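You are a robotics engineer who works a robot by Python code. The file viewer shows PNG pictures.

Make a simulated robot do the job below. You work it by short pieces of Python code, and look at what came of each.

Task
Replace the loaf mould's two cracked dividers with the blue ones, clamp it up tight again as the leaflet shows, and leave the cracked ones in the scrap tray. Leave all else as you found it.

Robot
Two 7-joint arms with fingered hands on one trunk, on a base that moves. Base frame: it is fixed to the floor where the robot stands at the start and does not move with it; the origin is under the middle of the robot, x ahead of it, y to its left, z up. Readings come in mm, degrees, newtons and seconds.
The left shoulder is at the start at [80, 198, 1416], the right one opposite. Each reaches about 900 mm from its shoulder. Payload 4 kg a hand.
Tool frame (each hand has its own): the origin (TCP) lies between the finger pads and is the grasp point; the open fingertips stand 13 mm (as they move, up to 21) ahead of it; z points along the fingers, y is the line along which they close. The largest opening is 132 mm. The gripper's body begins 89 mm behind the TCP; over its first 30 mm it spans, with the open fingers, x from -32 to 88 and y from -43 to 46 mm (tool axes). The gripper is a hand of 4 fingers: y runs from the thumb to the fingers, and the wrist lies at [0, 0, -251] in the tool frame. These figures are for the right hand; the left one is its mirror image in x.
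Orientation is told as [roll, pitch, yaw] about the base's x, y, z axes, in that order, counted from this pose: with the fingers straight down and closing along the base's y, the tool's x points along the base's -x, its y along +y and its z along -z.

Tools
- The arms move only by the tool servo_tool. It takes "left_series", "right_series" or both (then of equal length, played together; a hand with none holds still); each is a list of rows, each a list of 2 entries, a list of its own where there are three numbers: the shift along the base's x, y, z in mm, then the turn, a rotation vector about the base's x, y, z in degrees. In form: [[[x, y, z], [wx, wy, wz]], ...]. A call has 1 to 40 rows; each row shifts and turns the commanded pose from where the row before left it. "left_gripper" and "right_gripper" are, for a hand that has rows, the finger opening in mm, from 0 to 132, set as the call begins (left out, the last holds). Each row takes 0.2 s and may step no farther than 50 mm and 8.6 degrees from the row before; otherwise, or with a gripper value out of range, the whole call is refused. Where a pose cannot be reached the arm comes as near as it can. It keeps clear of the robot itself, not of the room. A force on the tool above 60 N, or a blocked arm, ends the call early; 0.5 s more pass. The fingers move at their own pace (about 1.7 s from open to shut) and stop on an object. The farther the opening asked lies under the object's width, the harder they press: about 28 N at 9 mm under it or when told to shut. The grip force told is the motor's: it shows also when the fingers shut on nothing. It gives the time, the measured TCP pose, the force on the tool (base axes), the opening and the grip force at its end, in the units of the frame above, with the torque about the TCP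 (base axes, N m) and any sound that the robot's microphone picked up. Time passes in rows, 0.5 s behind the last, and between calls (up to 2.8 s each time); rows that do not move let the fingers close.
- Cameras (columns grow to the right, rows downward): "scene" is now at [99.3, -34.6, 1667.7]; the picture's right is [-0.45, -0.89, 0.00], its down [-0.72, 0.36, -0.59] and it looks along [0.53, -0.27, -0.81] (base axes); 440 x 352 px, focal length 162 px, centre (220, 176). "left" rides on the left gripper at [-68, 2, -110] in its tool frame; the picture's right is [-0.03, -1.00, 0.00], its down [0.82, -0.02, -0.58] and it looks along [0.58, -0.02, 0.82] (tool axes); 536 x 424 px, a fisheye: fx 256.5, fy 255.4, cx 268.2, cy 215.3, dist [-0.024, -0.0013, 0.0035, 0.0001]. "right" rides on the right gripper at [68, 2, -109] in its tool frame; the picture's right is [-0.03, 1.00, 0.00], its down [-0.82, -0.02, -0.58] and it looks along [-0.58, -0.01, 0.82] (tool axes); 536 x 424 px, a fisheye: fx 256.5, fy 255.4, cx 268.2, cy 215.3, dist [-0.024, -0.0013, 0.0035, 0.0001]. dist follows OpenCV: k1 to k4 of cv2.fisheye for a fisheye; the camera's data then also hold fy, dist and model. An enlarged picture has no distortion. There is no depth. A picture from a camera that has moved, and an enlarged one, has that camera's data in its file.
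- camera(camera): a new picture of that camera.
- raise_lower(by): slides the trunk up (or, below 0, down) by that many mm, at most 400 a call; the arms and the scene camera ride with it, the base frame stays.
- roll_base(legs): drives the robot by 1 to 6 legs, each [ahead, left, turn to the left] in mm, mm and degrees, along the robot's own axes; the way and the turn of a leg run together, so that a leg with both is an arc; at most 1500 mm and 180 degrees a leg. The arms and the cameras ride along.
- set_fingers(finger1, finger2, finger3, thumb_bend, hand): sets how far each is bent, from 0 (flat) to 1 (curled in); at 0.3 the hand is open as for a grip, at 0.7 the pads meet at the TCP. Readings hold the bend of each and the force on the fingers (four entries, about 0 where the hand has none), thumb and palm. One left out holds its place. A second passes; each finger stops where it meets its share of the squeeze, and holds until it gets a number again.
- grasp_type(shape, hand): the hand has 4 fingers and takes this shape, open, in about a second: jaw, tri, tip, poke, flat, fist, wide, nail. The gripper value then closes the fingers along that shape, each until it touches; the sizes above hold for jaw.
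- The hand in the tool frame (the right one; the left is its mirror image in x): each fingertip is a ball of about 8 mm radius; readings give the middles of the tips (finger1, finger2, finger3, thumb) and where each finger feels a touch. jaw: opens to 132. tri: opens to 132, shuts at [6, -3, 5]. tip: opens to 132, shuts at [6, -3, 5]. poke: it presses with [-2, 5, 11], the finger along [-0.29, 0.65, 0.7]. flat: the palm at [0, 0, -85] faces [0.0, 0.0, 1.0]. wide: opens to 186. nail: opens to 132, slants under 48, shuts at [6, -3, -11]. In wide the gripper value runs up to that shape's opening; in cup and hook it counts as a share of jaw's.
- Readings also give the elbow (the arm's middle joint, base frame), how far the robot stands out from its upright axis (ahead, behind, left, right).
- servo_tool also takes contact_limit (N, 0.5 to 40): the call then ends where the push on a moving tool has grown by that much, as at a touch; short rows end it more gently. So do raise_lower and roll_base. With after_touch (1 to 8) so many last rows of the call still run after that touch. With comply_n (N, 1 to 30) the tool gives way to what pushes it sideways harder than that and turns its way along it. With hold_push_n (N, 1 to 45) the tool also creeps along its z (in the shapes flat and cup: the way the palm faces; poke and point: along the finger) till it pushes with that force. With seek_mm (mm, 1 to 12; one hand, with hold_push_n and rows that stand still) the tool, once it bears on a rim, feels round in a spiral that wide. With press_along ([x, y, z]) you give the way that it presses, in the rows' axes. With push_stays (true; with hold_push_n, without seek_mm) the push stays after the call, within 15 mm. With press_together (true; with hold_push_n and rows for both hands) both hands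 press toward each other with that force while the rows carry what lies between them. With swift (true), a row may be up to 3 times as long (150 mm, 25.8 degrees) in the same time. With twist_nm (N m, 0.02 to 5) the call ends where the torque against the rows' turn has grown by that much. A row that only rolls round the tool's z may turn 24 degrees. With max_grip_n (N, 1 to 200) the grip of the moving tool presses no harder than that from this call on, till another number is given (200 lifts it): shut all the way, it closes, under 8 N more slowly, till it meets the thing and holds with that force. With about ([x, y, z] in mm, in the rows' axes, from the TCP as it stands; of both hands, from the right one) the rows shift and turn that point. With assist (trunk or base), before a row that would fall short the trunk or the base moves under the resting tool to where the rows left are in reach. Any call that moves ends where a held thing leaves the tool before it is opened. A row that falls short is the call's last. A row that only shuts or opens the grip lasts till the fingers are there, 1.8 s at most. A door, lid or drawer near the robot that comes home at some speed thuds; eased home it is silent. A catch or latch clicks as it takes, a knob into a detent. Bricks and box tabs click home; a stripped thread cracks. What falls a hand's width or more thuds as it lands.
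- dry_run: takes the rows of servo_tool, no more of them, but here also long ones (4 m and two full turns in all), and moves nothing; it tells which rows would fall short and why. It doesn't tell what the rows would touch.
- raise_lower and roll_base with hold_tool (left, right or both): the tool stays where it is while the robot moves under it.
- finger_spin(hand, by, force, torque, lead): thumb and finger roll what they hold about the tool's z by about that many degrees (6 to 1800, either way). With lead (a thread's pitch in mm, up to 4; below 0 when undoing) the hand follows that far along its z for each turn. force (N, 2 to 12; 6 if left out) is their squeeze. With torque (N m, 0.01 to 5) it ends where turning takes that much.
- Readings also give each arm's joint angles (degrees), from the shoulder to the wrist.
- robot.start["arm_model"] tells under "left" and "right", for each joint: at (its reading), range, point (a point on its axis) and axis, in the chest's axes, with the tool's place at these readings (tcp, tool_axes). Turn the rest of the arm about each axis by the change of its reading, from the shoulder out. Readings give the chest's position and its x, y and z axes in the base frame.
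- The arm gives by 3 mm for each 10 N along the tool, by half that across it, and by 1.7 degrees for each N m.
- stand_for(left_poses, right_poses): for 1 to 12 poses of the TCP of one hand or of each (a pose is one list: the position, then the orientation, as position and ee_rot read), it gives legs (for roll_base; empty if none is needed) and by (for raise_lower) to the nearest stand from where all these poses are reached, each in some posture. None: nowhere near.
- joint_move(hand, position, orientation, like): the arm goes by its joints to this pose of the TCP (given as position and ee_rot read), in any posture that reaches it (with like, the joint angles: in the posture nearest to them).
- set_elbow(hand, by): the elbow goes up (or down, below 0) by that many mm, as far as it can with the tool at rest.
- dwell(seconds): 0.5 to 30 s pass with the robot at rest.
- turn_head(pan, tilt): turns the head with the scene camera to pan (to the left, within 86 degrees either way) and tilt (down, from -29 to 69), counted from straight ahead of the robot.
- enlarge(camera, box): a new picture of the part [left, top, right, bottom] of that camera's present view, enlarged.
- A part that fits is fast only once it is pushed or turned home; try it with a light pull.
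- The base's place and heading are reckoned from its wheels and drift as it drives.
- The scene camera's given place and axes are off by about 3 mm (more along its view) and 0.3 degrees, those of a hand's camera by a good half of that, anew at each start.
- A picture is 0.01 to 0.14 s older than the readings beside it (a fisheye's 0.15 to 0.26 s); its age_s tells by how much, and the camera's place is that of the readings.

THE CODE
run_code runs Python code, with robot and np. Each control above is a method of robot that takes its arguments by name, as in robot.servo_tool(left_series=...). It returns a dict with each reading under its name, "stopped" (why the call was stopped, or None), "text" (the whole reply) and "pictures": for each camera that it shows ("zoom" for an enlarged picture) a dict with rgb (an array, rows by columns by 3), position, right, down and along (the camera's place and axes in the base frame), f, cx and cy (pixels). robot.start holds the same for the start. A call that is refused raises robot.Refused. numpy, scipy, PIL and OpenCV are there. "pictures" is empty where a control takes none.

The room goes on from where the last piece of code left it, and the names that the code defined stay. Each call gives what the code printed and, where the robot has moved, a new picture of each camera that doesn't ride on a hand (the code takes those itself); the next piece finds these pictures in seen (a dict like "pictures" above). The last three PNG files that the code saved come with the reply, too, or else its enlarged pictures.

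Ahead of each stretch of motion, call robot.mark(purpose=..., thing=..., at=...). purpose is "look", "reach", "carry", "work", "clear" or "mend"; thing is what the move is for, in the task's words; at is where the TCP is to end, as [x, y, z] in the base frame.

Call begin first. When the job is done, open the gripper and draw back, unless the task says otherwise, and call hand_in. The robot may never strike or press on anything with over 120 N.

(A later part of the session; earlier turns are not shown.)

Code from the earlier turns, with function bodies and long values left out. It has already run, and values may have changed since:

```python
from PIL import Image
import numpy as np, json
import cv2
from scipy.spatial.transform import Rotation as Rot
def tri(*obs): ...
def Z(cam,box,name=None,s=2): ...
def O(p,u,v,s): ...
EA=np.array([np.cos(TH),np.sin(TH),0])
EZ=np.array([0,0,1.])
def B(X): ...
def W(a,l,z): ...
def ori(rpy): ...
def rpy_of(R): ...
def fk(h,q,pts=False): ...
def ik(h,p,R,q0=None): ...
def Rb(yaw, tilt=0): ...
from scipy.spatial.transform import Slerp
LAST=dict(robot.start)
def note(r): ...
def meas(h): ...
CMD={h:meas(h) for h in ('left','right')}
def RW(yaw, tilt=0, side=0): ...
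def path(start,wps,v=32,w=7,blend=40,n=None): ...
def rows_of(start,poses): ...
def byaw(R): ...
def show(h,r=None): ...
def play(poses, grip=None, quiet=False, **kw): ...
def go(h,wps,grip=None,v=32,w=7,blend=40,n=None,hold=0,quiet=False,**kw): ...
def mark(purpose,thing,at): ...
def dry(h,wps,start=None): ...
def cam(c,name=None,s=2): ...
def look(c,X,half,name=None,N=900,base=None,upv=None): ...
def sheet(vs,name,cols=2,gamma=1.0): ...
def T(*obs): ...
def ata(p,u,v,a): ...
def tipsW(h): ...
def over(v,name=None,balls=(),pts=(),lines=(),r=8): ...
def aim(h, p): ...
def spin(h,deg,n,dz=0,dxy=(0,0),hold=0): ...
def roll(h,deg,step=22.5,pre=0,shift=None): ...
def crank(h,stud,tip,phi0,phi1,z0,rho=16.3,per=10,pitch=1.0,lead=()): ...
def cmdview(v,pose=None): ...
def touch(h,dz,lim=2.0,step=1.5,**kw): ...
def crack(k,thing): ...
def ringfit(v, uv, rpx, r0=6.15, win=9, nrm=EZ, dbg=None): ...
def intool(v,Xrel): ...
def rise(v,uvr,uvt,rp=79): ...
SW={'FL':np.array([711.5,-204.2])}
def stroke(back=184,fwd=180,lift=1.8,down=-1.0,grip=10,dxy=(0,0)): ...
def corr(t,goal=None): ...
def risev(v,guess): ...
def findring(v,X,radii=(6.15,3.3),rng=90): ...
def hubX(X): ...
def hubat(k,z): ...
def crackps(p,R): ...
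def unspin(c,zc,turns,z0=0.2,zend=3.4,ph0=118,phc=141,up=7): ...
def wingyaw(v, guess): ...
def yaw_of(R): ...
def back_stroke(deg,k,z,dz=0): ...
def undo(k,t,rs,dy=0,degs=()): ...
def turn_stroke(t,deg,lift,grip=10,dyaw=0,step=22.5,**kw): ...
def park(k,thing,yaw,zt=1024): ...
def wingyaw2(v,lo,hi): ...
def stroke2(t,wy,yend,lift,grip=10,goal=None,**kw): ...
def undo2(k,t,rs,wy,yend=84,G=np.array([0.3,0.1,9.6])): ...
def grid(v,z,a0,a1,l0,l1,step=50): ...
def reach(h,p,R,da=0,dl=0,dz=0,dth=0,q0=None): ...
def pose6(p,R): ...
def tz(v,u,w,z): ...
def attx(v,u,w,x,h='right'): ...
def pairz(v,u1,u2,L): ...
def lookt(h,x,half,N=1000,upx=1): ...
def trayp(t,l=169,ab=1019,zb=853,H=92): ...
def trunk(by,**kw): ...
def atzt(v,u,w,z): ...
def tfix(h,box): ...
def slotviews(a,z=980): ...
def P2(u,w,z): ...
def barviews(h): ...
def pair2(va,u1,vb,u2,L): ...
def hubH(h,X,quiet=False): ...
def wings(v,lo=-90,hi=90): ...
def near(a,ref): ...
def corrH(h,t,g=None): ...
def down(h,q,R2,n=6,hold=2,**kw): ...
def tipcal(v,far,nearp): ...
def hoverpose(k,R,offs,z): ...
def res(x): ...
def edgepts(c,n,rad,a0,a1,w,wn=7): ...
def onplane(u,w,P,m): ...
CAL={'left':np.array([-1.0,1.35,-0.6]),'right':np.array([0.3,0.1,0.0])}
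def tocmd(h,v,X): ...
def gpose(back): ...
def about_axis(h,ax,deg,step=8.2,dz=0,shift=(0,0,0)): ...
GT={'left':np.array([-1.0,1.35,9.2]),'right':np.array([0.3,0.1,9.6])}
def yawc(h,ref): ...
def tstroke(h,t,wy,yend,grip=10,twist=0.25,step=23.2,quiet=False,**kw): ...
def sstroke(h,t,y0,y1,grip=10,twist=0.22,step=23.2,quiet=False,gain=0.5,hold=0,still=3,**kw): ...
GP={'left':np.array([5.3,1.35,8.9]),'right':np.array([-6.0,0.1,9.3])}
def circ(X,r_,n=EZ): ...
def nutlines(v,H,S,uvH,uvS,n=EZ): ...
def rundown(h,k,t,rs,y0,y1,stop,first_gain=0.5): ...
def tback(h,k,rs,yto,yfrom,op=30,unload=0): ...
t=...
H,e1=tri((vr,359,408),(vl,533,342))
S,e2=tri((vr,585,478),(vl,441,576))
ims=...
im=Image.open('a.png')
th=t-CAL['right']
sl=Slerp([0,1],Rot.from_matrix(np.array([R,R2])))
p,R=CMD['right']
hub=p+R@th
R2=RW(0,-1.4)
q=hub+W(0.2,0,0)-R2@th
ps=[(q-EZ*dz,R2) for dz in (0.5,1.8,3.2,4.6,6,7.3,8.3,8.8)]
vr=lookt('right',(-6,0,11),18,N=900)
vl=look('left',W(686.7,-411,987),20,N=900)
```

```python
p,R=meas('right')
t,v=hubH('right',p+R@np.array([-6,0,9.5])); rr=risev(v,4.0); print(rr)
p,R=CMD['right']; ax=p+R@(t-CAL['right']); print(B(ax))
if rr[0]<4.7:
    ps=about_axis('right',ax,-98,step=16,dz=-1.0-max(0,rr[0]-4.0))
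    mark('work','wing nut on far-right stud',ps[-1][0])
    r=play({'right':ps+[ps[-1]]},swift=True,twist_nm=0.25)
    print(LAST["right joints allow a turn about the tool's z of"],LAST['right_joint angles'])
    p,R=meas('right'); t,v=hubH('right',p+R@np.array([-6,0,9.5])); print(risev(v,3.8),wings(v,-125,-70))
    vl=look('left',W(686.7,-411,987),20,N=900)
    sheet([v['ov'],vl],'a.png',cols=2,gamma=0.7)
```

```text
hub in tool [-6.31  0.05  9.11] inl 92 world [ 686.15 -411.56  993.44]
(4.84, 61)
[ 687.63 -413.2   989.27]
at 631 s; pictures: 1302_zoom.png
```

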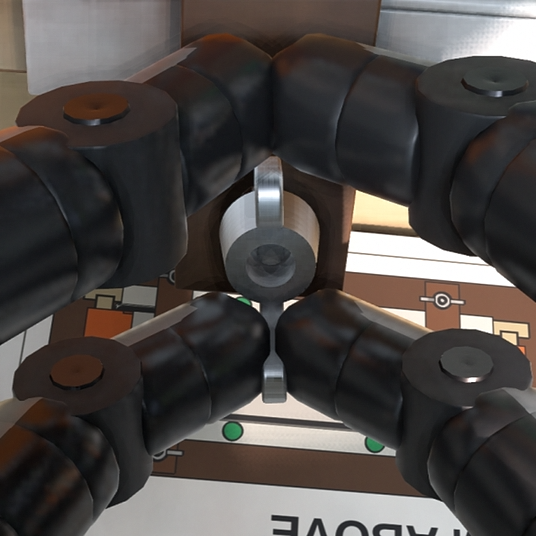

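```python
c=CMD['right']; CMD['right']=(c[0]-EZ*0.7,c[1]); ps=[CMD['right']]+about_axis('right',ax,-98,step=16,dz=-0.8); CMD['right']=c
mark('work','wing nut on far-right stud',ps[-1][0])
r=play({'right':ps+[ps[-1]]},swift=True,twist_nm=0.25)
print(LAST["right joints allow a turn about the tool's z of"],LAST['right_joint angles'])
p,R=meas('right'); t,v=hubH('right',p+R@np.array([-6,0,9.5])); print(risev(v,3.8),wings(v,-125,-70))
vl=look('left',W(686.7,-411,987),20,N=900)
sheet([v['ov'],vl],'a.png',cols=2,gamma=0.7)
```

```text
right: t=633.4 B=[ 689.71 -406.28 1001.2 ] rpy=[  0.    1.  -97.9] d=[1.13 0.61 4.15] F=[1.8  0.13 1.3 ] M=[-0.04, -0.02, 0.04] w=0.2 g=7.5 ff=[0.0, 8.6, 6.6, 0.0, 0.1, 0.0]
[60.0, -310.0] [10.3, 10.5, 37.2, 62.7, 124.9, 142.8, 121.6]
hub in tool [-6.38 -0.46  9.14] inl 90 world [ 687.21 -411.3   992.86]
(3.8, 94) (-91.25, 23.2)
at 633 s; pictures: scene, a.png
```

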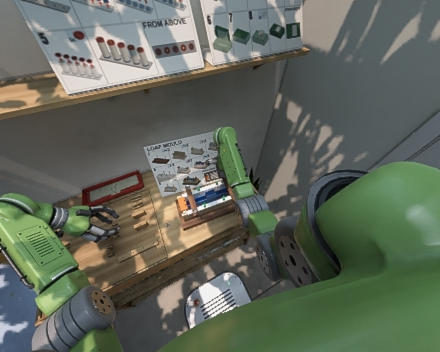

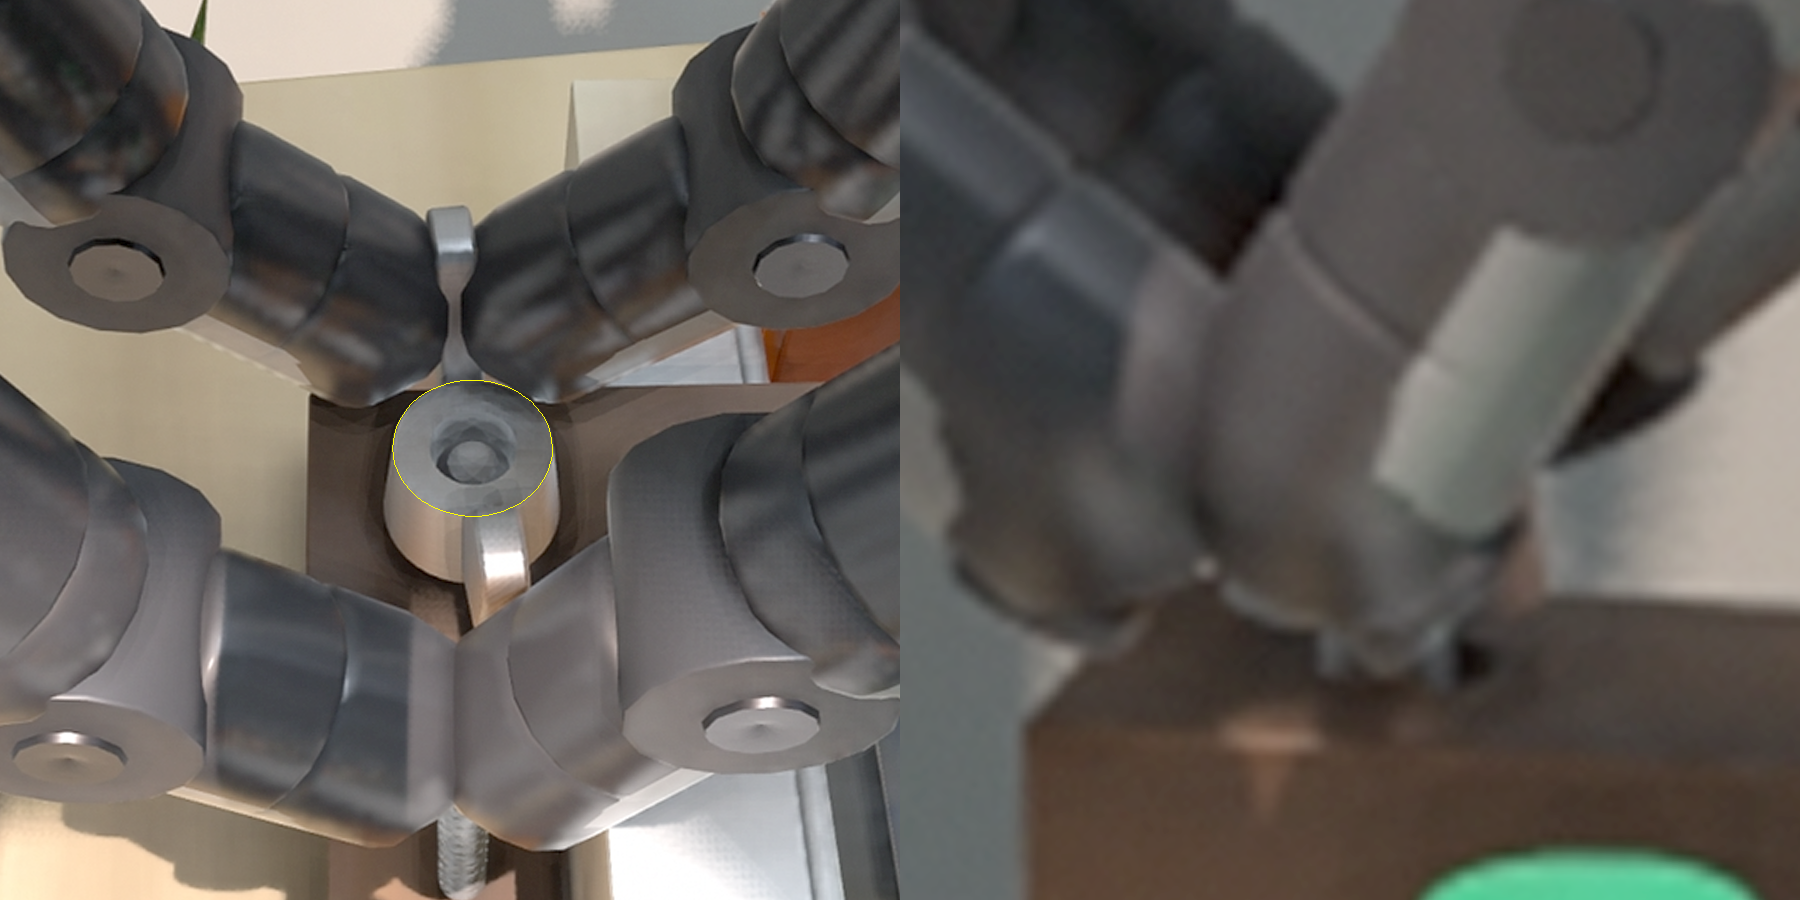

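```python
p,R=CMD['right']; q=p+R@(t-CAL['right']); q=np.array([q[0],q[1],p[2]+0.4])+W(0.4,0,0)
ps=[(p+W(0.6,0,0.2),R)]*2+[((p+q)/2+EZ*0.2,RW(-94)),(q,RW(-88))]
c=CMD['right']; CMD['right']=ps[-1]; ps+=roll('right',61,22); CMD['right']=c; ps+=[ps[-1]]*1
d=dry('right',ps+[(q,RW(-80)),(q,RW(-135)),(q,RW(-40)),(q,RW(65))]); print(d)
if d.startswith('every'):
    mark('work','wing nut on far-right stud',q)
    r=play({'right':ps},{'right':30})
    SW['FR']=np.array([686.8,-411.4])
    t,v=hubH('right',W(*SW['FR'],992.9)); print(wings(v,-115,-65),risev(v,3.8))
    vl=look('left',W(686.7,-411,987),25,N=900)
    sheet([v['ov'],vl],'a.png',cols=2,gamma=0.7)
```

```text
every row is in reach
right: t=635.9 B=[ 688.07 -411.79 1002.9 ] rpy=[ -0.2  -0.3 -26.7] d=[0.54 1.41 5.45] F=[-0.45  0.79  0.  ] M=[-0.01, -0.0, 0.01] w=28.7 g=0.1 ff=[0.0, 0.1, 0.1, 0.0, 0.0, 0.0]
hub in tool [0.23 0.07 9.9 ] inl 101 world [ 687.36 -410.76  992.27]
(-88.75, 18.5) (3.74, 91)
at 636 s; pictures: scene, a.png
```

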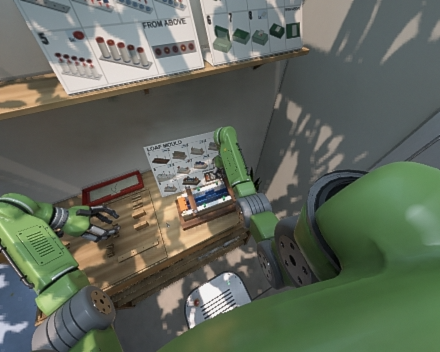

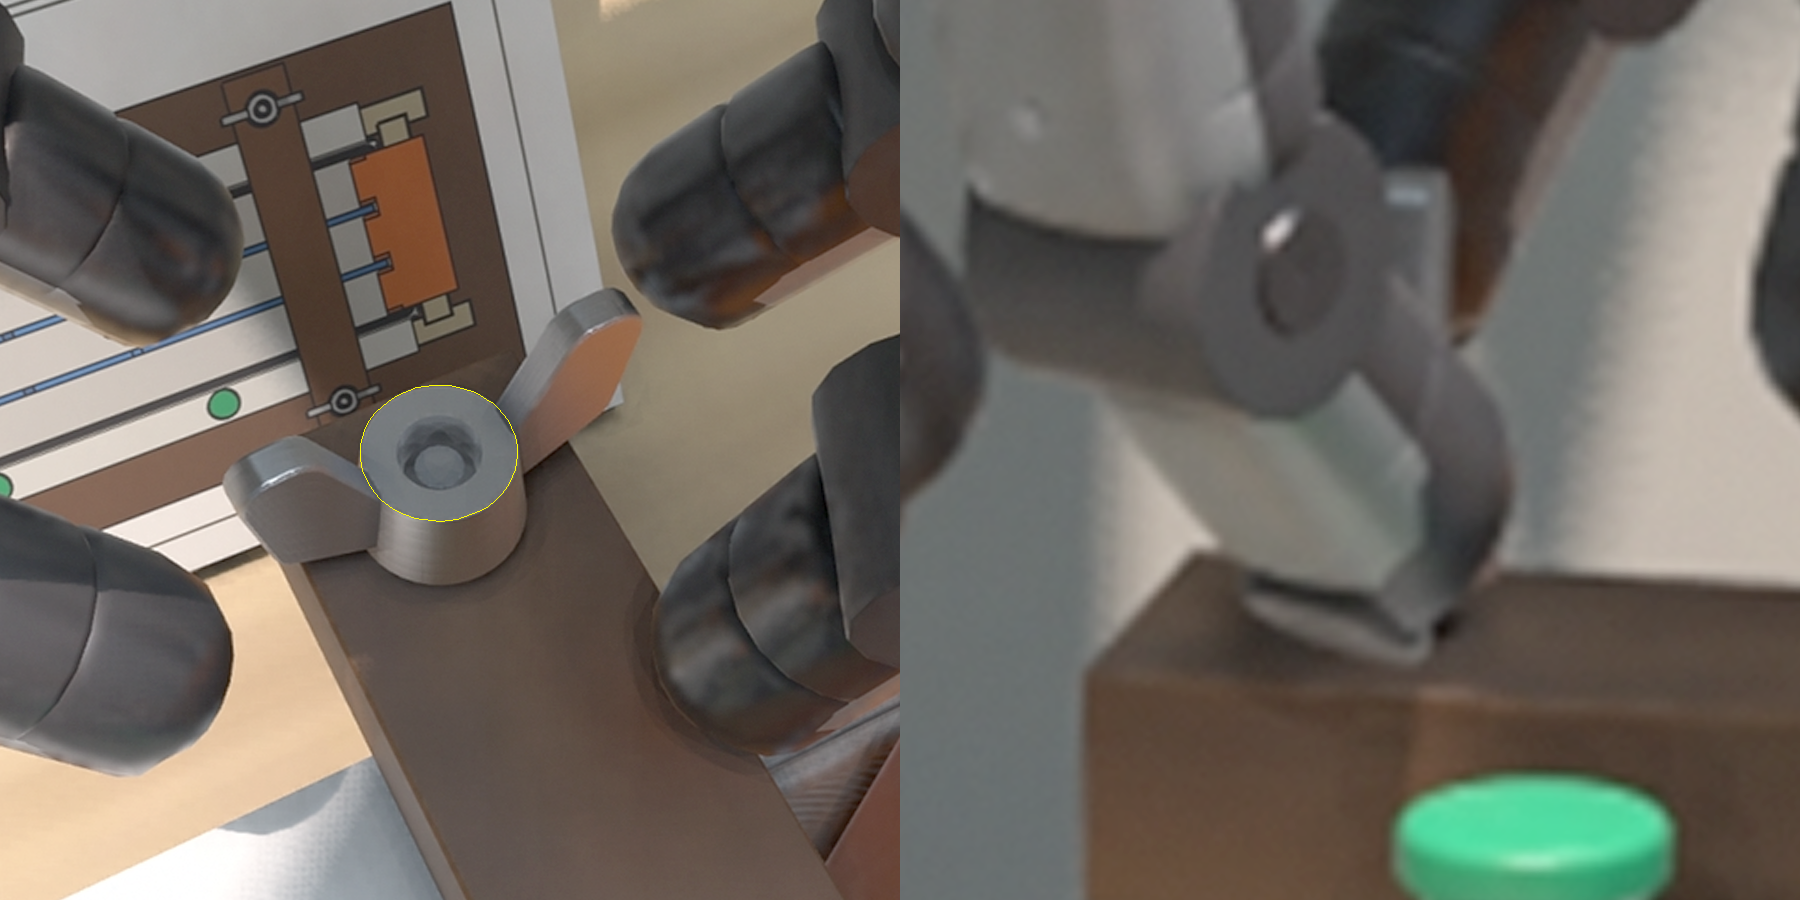

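```python
GT['right']=np.array([0.3,0.1,9.6])
r=sstroke('right',t,-27,-125,step=23.6)
rs=3.74-0.25
if not r['stopped']:
    t,v,wy,s,rr=tback('right','FR',rs,63,-125)
    if rr[0] is not None and abs(rr[0]-rs)<0.15:
        t,rs,V=rundown('right','FR',t,rr[0],63,-125,0.75)
        sheet([cv2.resize(x,(500,500)) for x in [v['ov']]+V],'a.png',cols=4,gamma=0.7)
    else: sheet([v['ov']],'a.png',cols=1)
```

```text
right: t=638.8 B=[ 687.3  -412.78 1001.6 ] rpy=[  -0.3   -0.4 -125.1] d=[-0.25  0.45  4.64] F=[-0.    0.76 -0.5 ] M=[-0.0, -0.04, 0.06] w=0.1 g=10.1 ff=[0.0, 0.0, 0.1, 0.0, 0.0, 0.0]
   hub [-0.11 -0.03  9.7 ] 98 wings 1.25 18.8 rise (3.51, 101)
right: t=645.5 B=[ 687.23 -412.37 1000.5 ] rpy=[  -0.3   -0.4 -124.9] d=[-0.47  0.7   3.87] F=[-0.38 -0.38 -0.1 ] M=[-0.01, -0.04, 0.06] w=0.0 g=10.1 ff=[0.0, 0.1, 0.1, 0.1, 0.0, 0.0]
   hub [0.64 0.23 9.77] 101 wings 2.0 20.1 rise (2.97, 100)
right: t=652.4 B=[ 687.4  -412.51 1001.4 ] rpy=[  -0.1   -0.1 -124.9] d=[-0.16  0.68  5.16] F=[0.85 1.57 1.1 ] M=[0.05, 0.01, 0.05] w=0.0 g=10.6 ff=[0.0, 0.0, 0.1, 0.0, 0.0, 0.0]
   hub [ 0.59 -0.12  9.42] 101 wings 0.5 18.5 rise (2.48, 106)
right: t=659.0 B=[ 687.4  -412.51 1001.9 ] rpy=[   0.1   -0.3 -125.2] d=[-0.2   0.86  5.76] F=[ 0.54  1.76 -0.9 ] M=[0.02, 0.01, 0.03] w=0.0 g=10.1 ff=[0.0, 0.0, 0.0, 0.1, 0.0, 0.0]
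   hub [ 1.15  0.24 11.24] 99 wings -0.25 16.2 rise (1.96, 120)
right: t=664.7 B=[ 687.78 -412.89  998.5 ] rpy=[   0.    -0.1 -125. ] d=[0.44 0.83 3.92] F=[0.61 1.36 0.6 ] M=[0.03, -0.01, 0.02] w=1.5 g=9.4 ff=[7.3, 6.8, 6.3, 0.0, 7.5, 0.0]
   hub [ 0.14 -0.35  8.7 ] 95 wings 3.5 13.2 rise (1.62, 113)
right: t=671.9 B=[ 687.71 -412.71  998.4 ] rpy=[  -0.2   -0.4 -125.3] d=[0.13 1.04 3.35] F=[4.8  1.76 1.4 ] M=[0.01, -0.01, 0.02] w=2.0 g=10.6 ff=[9.9, 8.0, 7.9, 0.1, 6.0, 0.0]
   hub [ 0.2   0.08 10.99] 90 wings 0.5 11.1 rise (1.1, 105)
right: t=679.3 B=[ 687.23 -410.62  996.2 ] rpy=[  -0.1   -0.5 -125.3] d=[-0.37  3.09  2.51] F=[ 4.77  2.07 -0.1 ] M=[-0.05, -0.0, 0.09] w=0.2 g=10.3 ff=[6.3, 10.9, 7.2, 0.1, 11.9, 0.1]
   hub [-0.91  0.24  8.34] 94 wings -0.25 12.6 rise (0.63, 111)
at 683 s; pictures: scene, a.png
```

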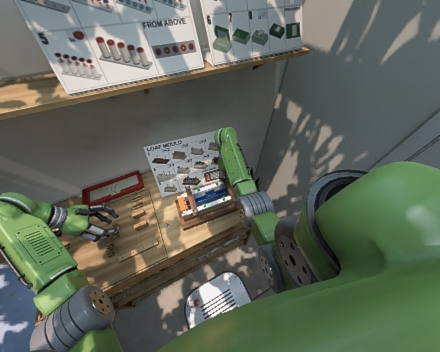

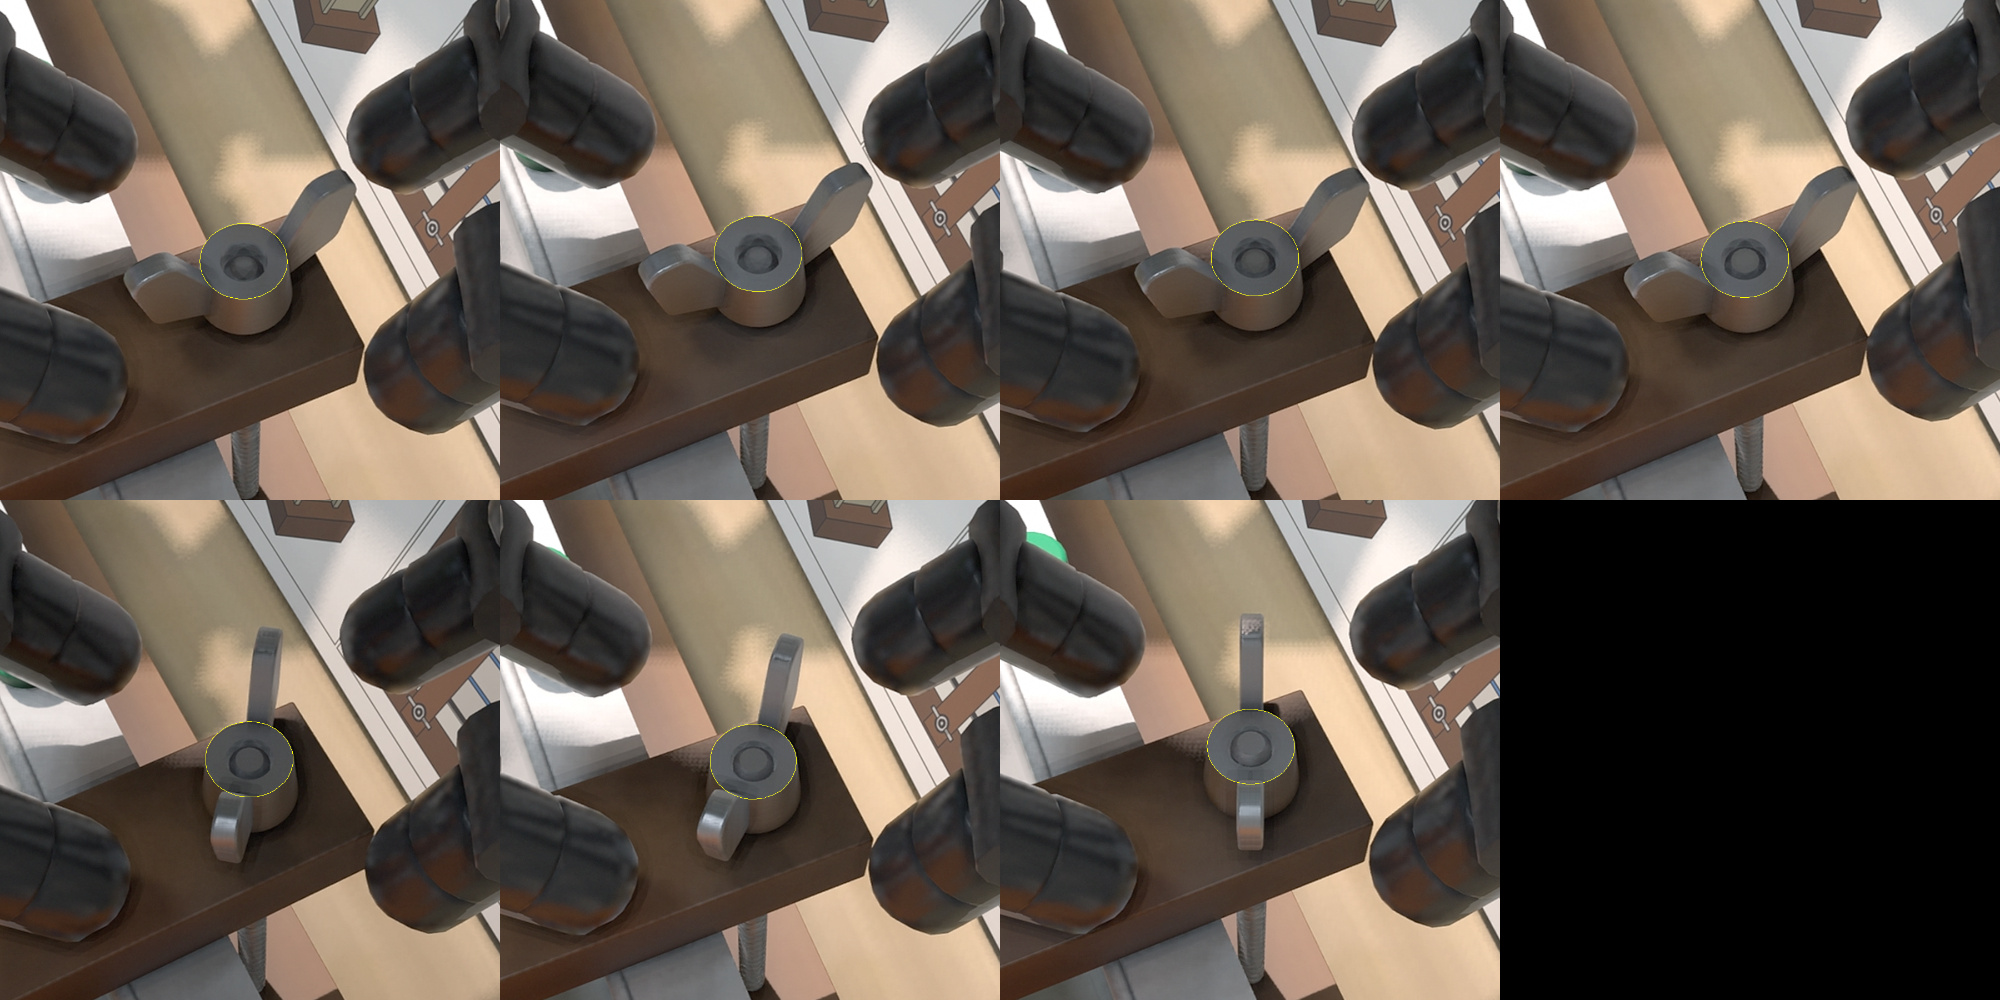

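```python
vl=look('left',W(800,-400,1020),220,N=900); vs=look('scene',W(800,-400,1020),220,N=900)
sheet([vl,vs],'a.png',gamma=0.8)
q=CMD['right'][0]
print(dry('right',[(q,RW(126)),(q,RW(10)),(q,RW(-112))]))
```

```text
every row is in reach
at 683 s; pictures: scene, a.png
```

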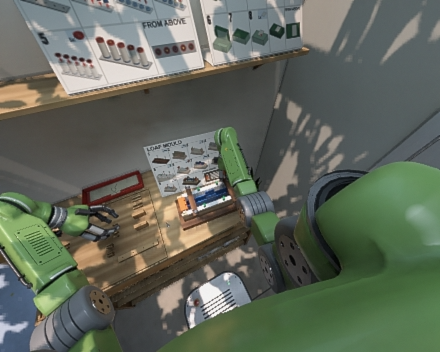

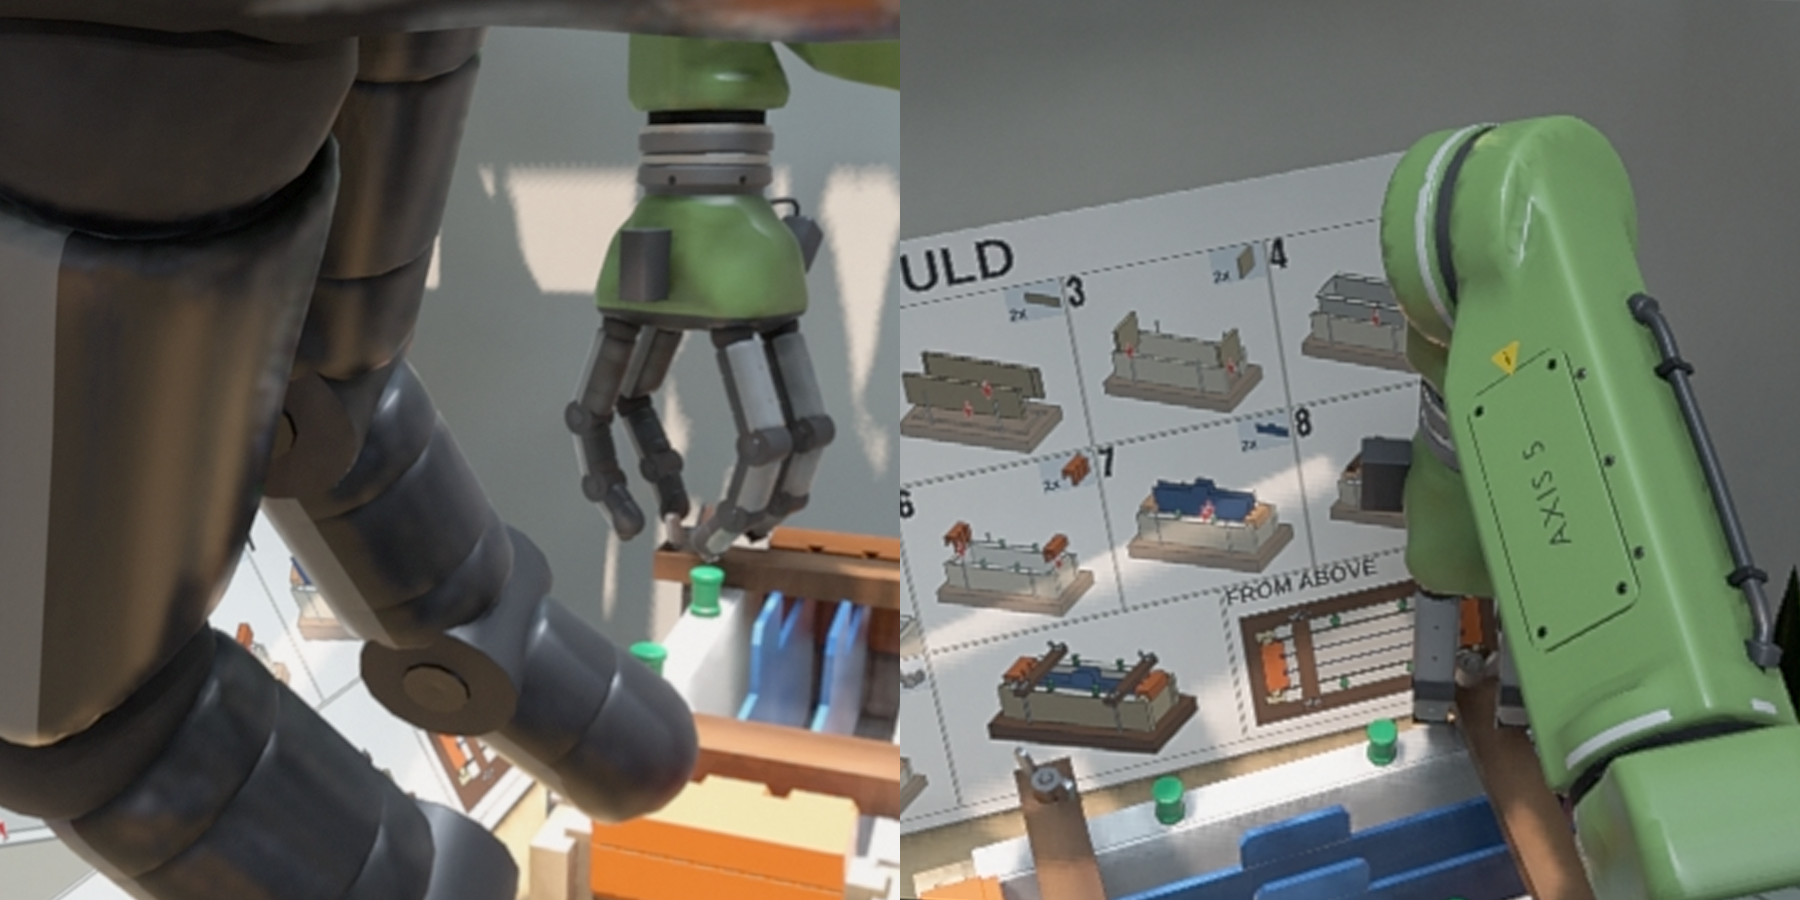

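```python
c=CMD['right']; e=(t-GT['right'])*np.array([0.6,0.6,0.6]); q=c[0]+c[1]@e
play({'right':roll('right',65,22)},quiet=True)
CMDq=CMD['right']; tt=GT['right']+CMDq[1].T@(q-CMDq[0])/np.array([1,1,0.8])
r=sstroke('right',tt,128,-106,step=21.5,gain=1.0,still=4,hold=1)
p,R=meas('right'); t,v=hubH('right',p+R@np.array([0.3,0,9.5])); print(risev(v,0.0),wings(v,-185,-140))
vl=look('left',W(620,-405,985),90,N=900)
sheet([v['ov'],vl],'a.png',cols=2,gamma=0.7)
```

```text
right: t=688.4 B=[ 687.74 -412.04  999.4 ] rpy=[  -0.3   -0.1 -106.1] d=[-0.12  0.98  5.2 ] F=[-0.95 -1.83  1.4 ] M=[0.01, 0.03, -0.02] w=0.0 g=10.0 ff=[0.0, 0.0, 0.0, 0.0, 0.0, 0.0]
hub in tool [ 0.1   0.07 10.18] inl 87 world [ 686.97 -412.37  988.35]
(0.03, 118) (-158.75, 21.2)
at 692 s; pictures: scene, a.png
```

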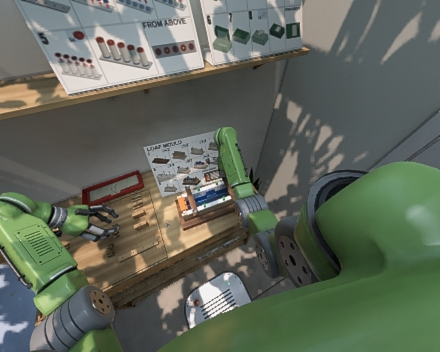

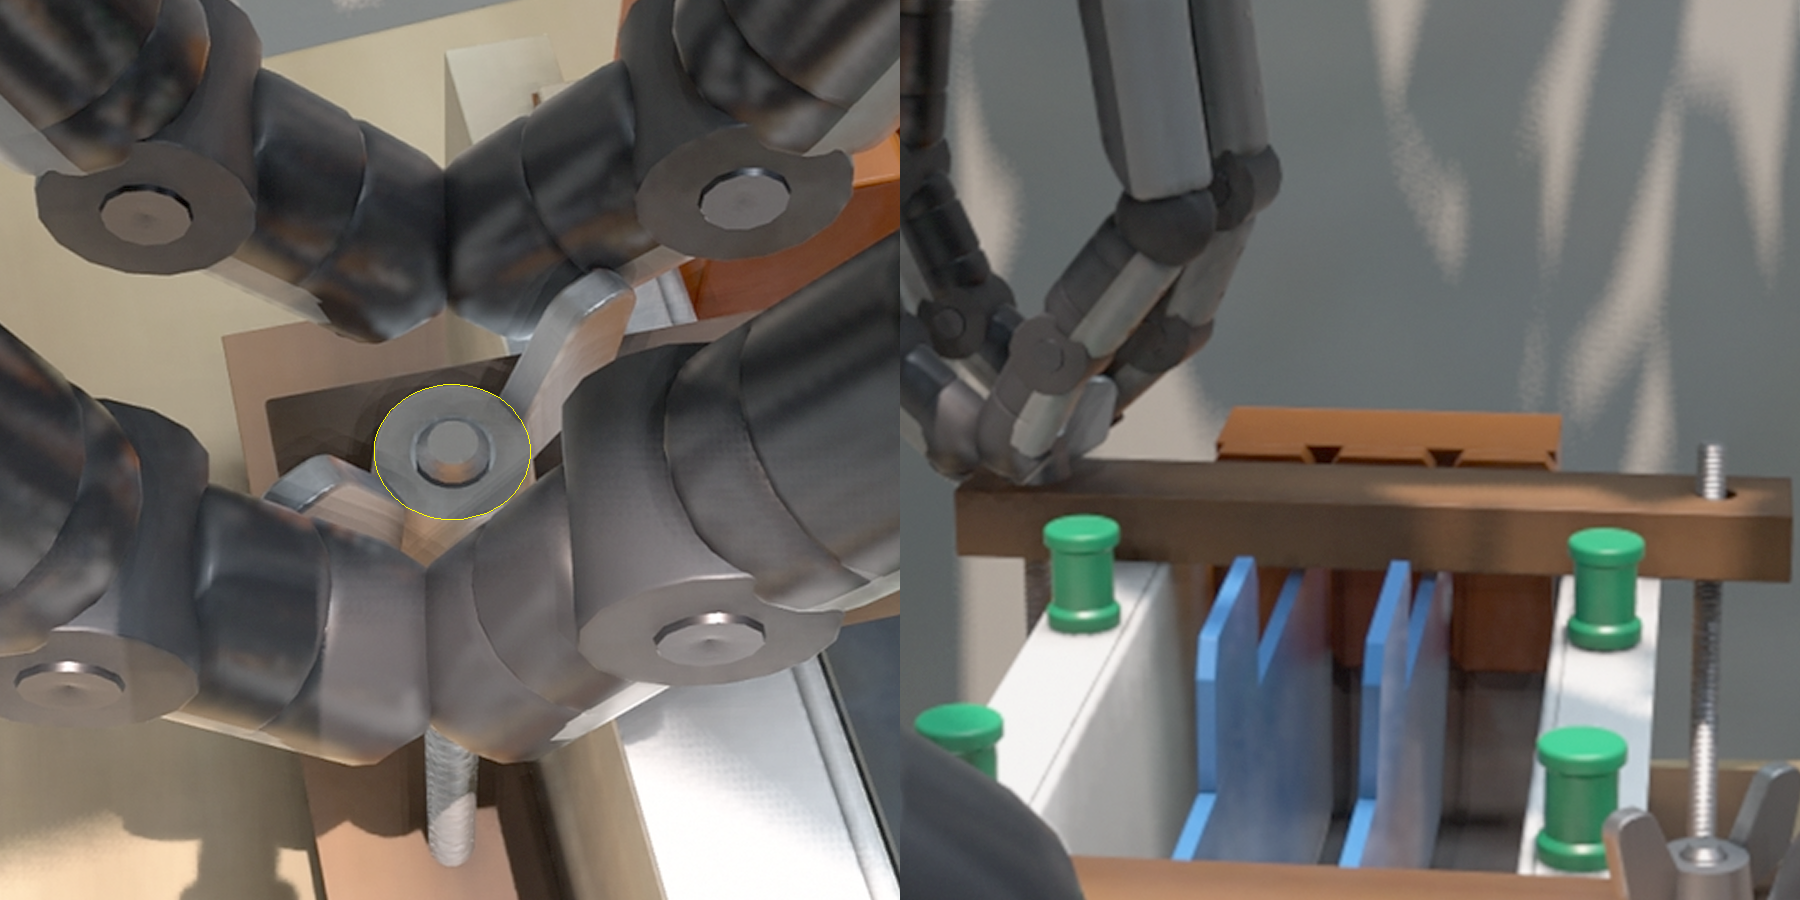

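```python
vs=look('scene',W(626,-51.5,859),30,N=700); vl=look('left',W(626,-51.5,859),30,N=700); sheet([vs,vl],'b.png',gamma=0.8)
p,R=CMD['right']; Rn=RW(8); hv=W(626.0,-52.5,882.5)-Rn@np.array([-6.3,0,0])
ps=[(p,R),(p+EZ*8,R),(p+EZ*22,R)]
ps+=path(ps[-1],[(p+W(-8,22,36),RW(-98)),(W(640,-220,1032),RW(-48)),(W(622,-64,1022),RW(-8)),(hv+EZ*60,Rn),(hv,Rn)],v=40,w=10,blend=40); ps+=[ps[-1]]*3
print([B(x[0]).round().tolist() for x in ps]); d=dry('right',ps); print(d)
if d.startswith('every'):
    mark('reach','fourth wing nut',hv)
    r=play({'right':ps},{'right':24},swift=True)
    t,v=hubH('right',W(626,-51.5,859)); print(wings(v,-20,40))
    sheet([v['ov']],'a.png',cols=1,gamma=0.8)
```

```text
[[688.0, -413.0, 994.0], [688.0, -413.0, 1002.0], [688.0, -413.0, 1016.0], [684.0, -403.0, 1023.0], [678.0, -382.0, 1030.0], [670.0, -351.0, 1031.0], [663.0, -318.0, 1031.0], [655.0, -286.0, 1031.0], [648.0, -253.0, 1032.0], [641.0, -221.0, 1031.0], [636.0, -184.0, 1030.0], [632.0, -146.0, 1027.0], [627.0, -109.0, 1025.0], [624.0, -81.0, 1018.0], [621.0, -61.0, 992.0], [620.0, -55.0, 954.0], [620.0, -53.0, 918.0], [620.0, -53.0, 894.0], [620.0, -53.0, 882.0], [620.0, -53.0, 882.0], [620.0, -53.0, 882.0], [620.0, -53.0, 882.0]]
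every row is in reach
right: t=701.0 B=[619.49 -51.44 886.7 ] rpy=[ 0.1 -0.3  8.2] d=[-0.27  1.93  4.2 ] F=[-0.33 -0.25 -0.1 ] M=[0.01, 0.02, -0.01] w=23.8 g=0.1 ff=[0.0, 0.0, 0.0, 0.0, 0.0, 0.1]
hub in tool [-5.79 -1.93 28.23] inl 95 world [624.56 -52.15 858.36]
(12.25, 32.7)
at 701 s; pictures: scene, b.png, a.png
```

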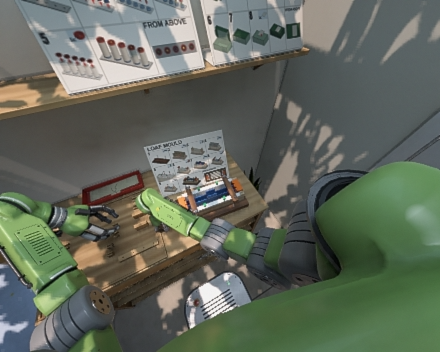

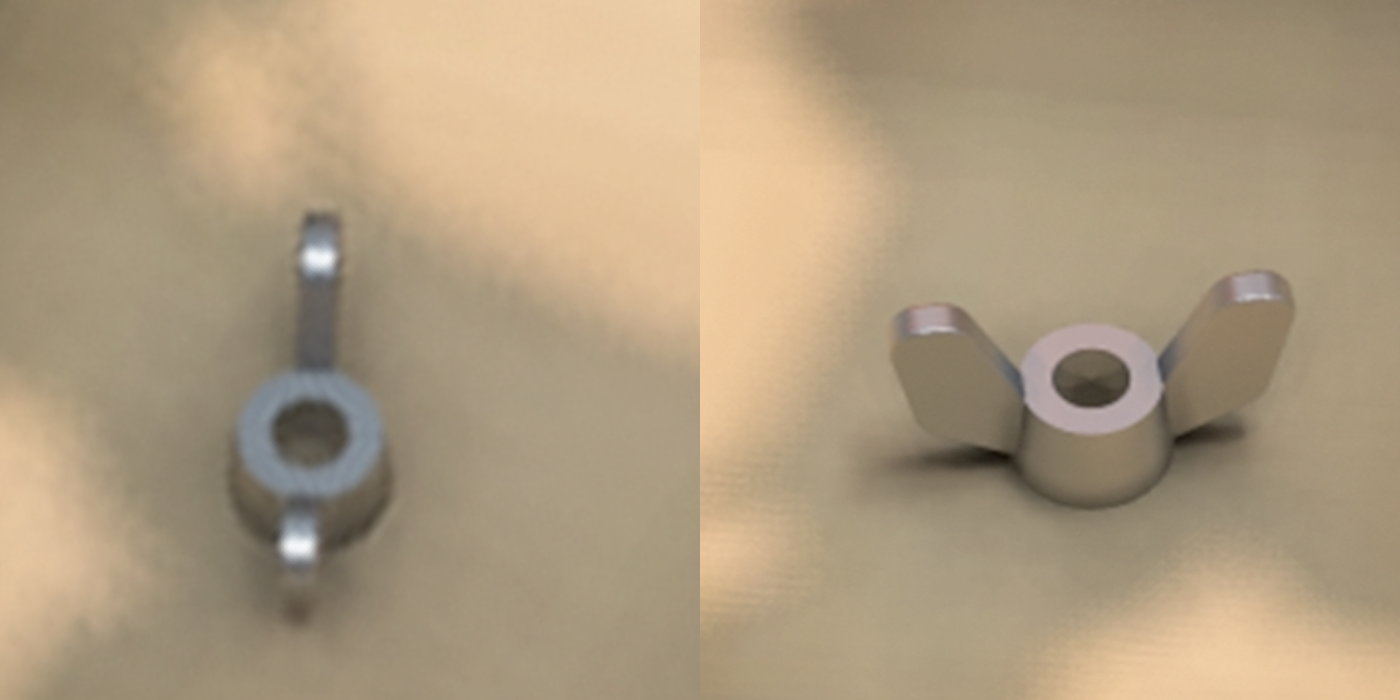

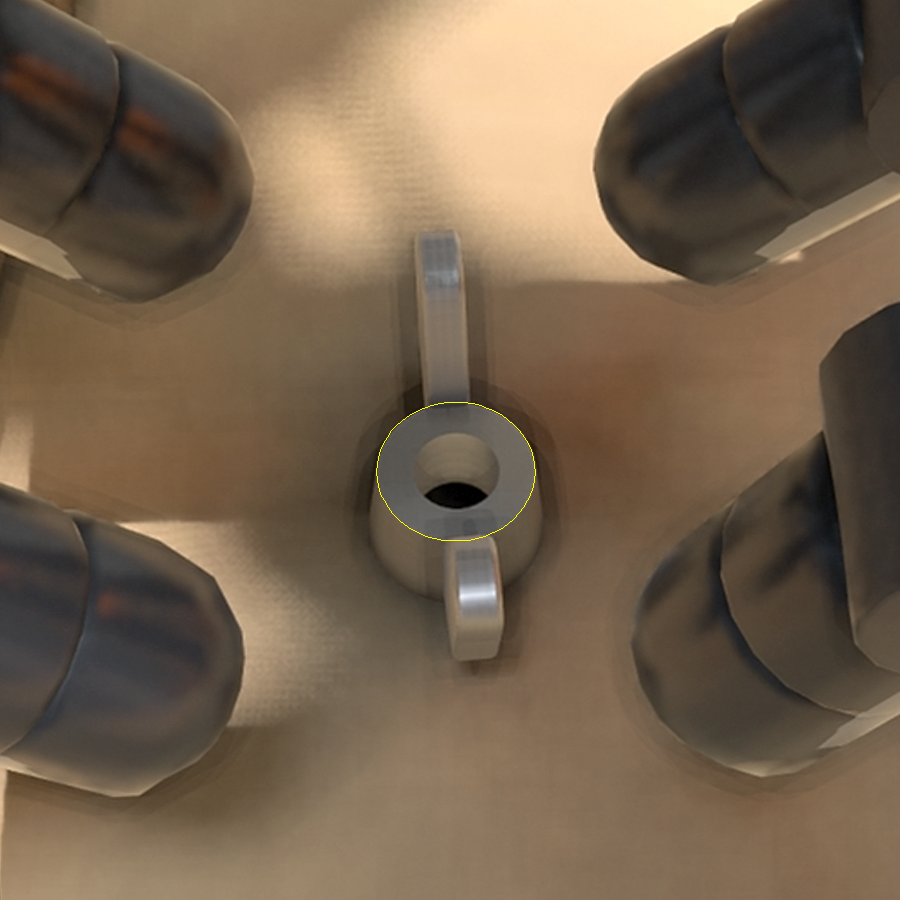

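```python
p,R=CMD['right']; t2=t.copy(); t2[1]*=0.3; hub=p+R@(t2-CAL['right']); R2=RW(12); q=hub-R2@(GP['right']-CAL['right'])
mark('reach','fourth wing nut',q)
r=down('right',q,R2,n=4,hold=2)
t,v=hubH('right',W(625,-51.5,858.8)); print(wings(v,-20,40))
sheet([v['ov']],'a.png',cols=1,gamma=0.8)
```

```text
right: t=702.1 B=[619.43 -53.55 867.7 ] rpy=[-0.2  0.1 12. ] d=[-0.3   0.97  4.13] F=[-0.54 -0.02 -0.6 ] M=[0.02, 0.01, 0.01] w=23.8 g=0.1 ff=[0.1, 0.0, 0.0, 0.0, 0.1, 0.0]
hub in tool [-6.16 -0.14  9.4 ] inl 95 world [624.38 -51.1  857.97]
(11.5, 34.0)
at 702 s; pictures: scene, a.png
```

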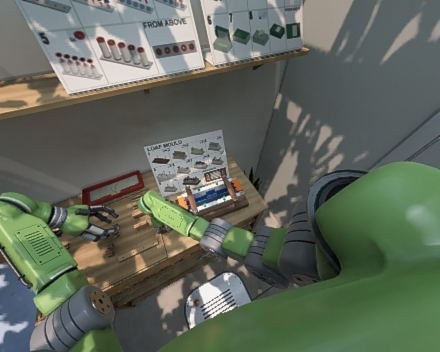

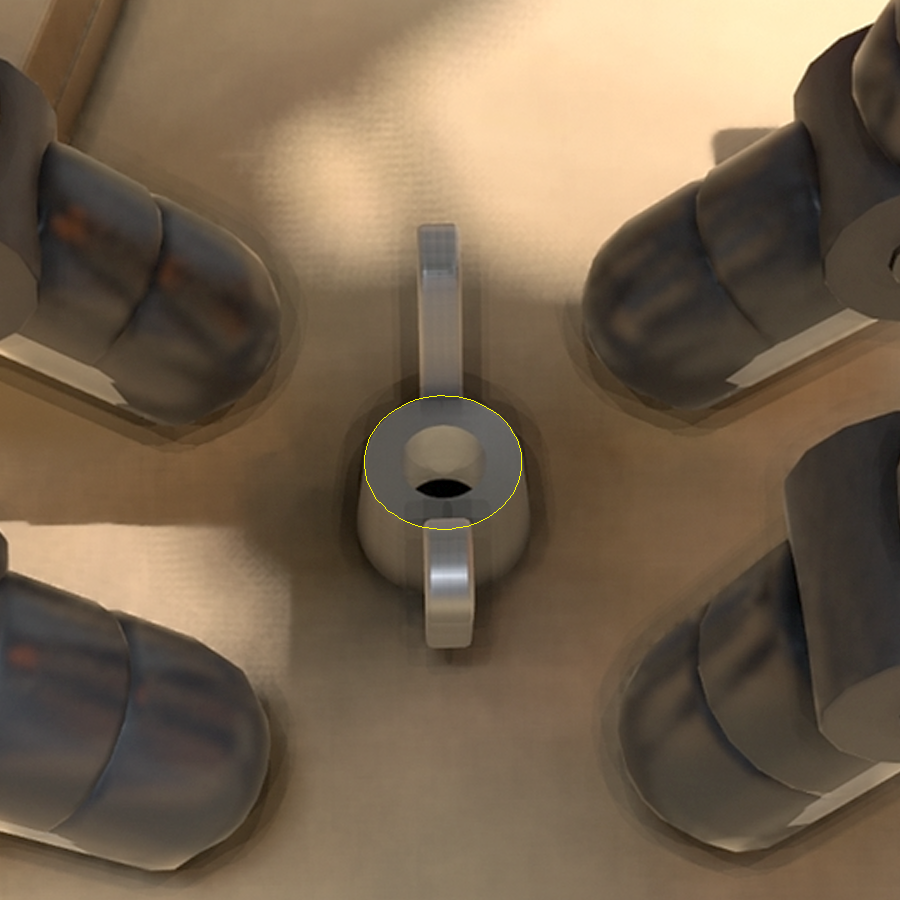

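```python
p,R=CMD['right']
r=play({'right':[(p,R)]*5},{'right':0},max_grip_n=7.5)
t,v=hubH('right',W(624.5,-51.2,858.5)); print(wings(v,-20,40)); tpk=t.copy()
SW['NR']=np.array([550.8,-398.8]); R2=RW(0,-1)
hp=hoverpose('NR',RW(0),(-16,-11.5),1013)[0]
ps=[(p+EZ*4,R),(p+EZ*14,R)]
ps+=path(ps[-1],[(p+W(0,0,135),RW(10)),(W(622,-140,1032),RW(7)),(W(612,-250,1028),RW(4)),(W(548,-362,1020),RW(1,-1)),(hp,R2)],v=38,blend=45); ps+=[ps[-1]]*3
print([B(q[0]).round().tolist() for q in ps])
qq=W(550.8,-398.8,997)
print(dry('right',ps+[(qq,R2),(qq,RW(-50)),(qq,RW(-100)),(qq,RW(0)),(qq,RW(90))]))
print(dry('right',ps+[(qq,R2),(qq,RW(-50)),(qq,RW(-130)),(qq,RW(0)),(qq,RW(65))]))
vl=look('left',W(624.5,-51.2,859),25,N=900)
sheet([v['ov'],vl],'a.png',cols=2,gamma=0.8)
```

```text
right: t=704.1 B=[619.43 -53.55 867.7 ] rpy=[-0.2  0.1 12. ] d=[-0.3   0.97  4.13] F=[ 1.28 -0.43  1.6 ] M=[-0.02, -0.02, -0.01] w=0.0 g=7.5 ff=[0.0, 6.9, 6.7, 0.0, 0.1, 0.0]
hub in tool [-6.32  0.37  7.87] inl 84 world [624.35 -50.6  859.51]
(13.0, 29.2)
[[620.0, -55.0, 868.0], [620.0, -55.0, 878.0], [620.0, -55.0, 891.0], [620.0, -55.0, 919.0], [620.0, -55.0, 955.0], [620.0, -64.0, 989.0], [621.0, -91.0, 1012.0], [621.0, -125.0, 1024.0], [620.0, -160.0, 1030.0], [617.0, -196.0, 1030.0], [612.0, -232.0, 1029.0], [601.0, -266.0, 1027.0], [585.0, -298.0, 1025.0], [567.0, -329.0, 1022.0], [550.0, -358.0, 1020.0], [540.0, -378.0, 1016.0], [535.0, -387.0, 1013.0], [535.0, -387.0, 1013.0], [535.0, -387.0, 1013.0], [535.0, -387.0, 1013.0]]
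every row is in reach
every row is in reach
at 704 s; pictures: scene, a.png
```

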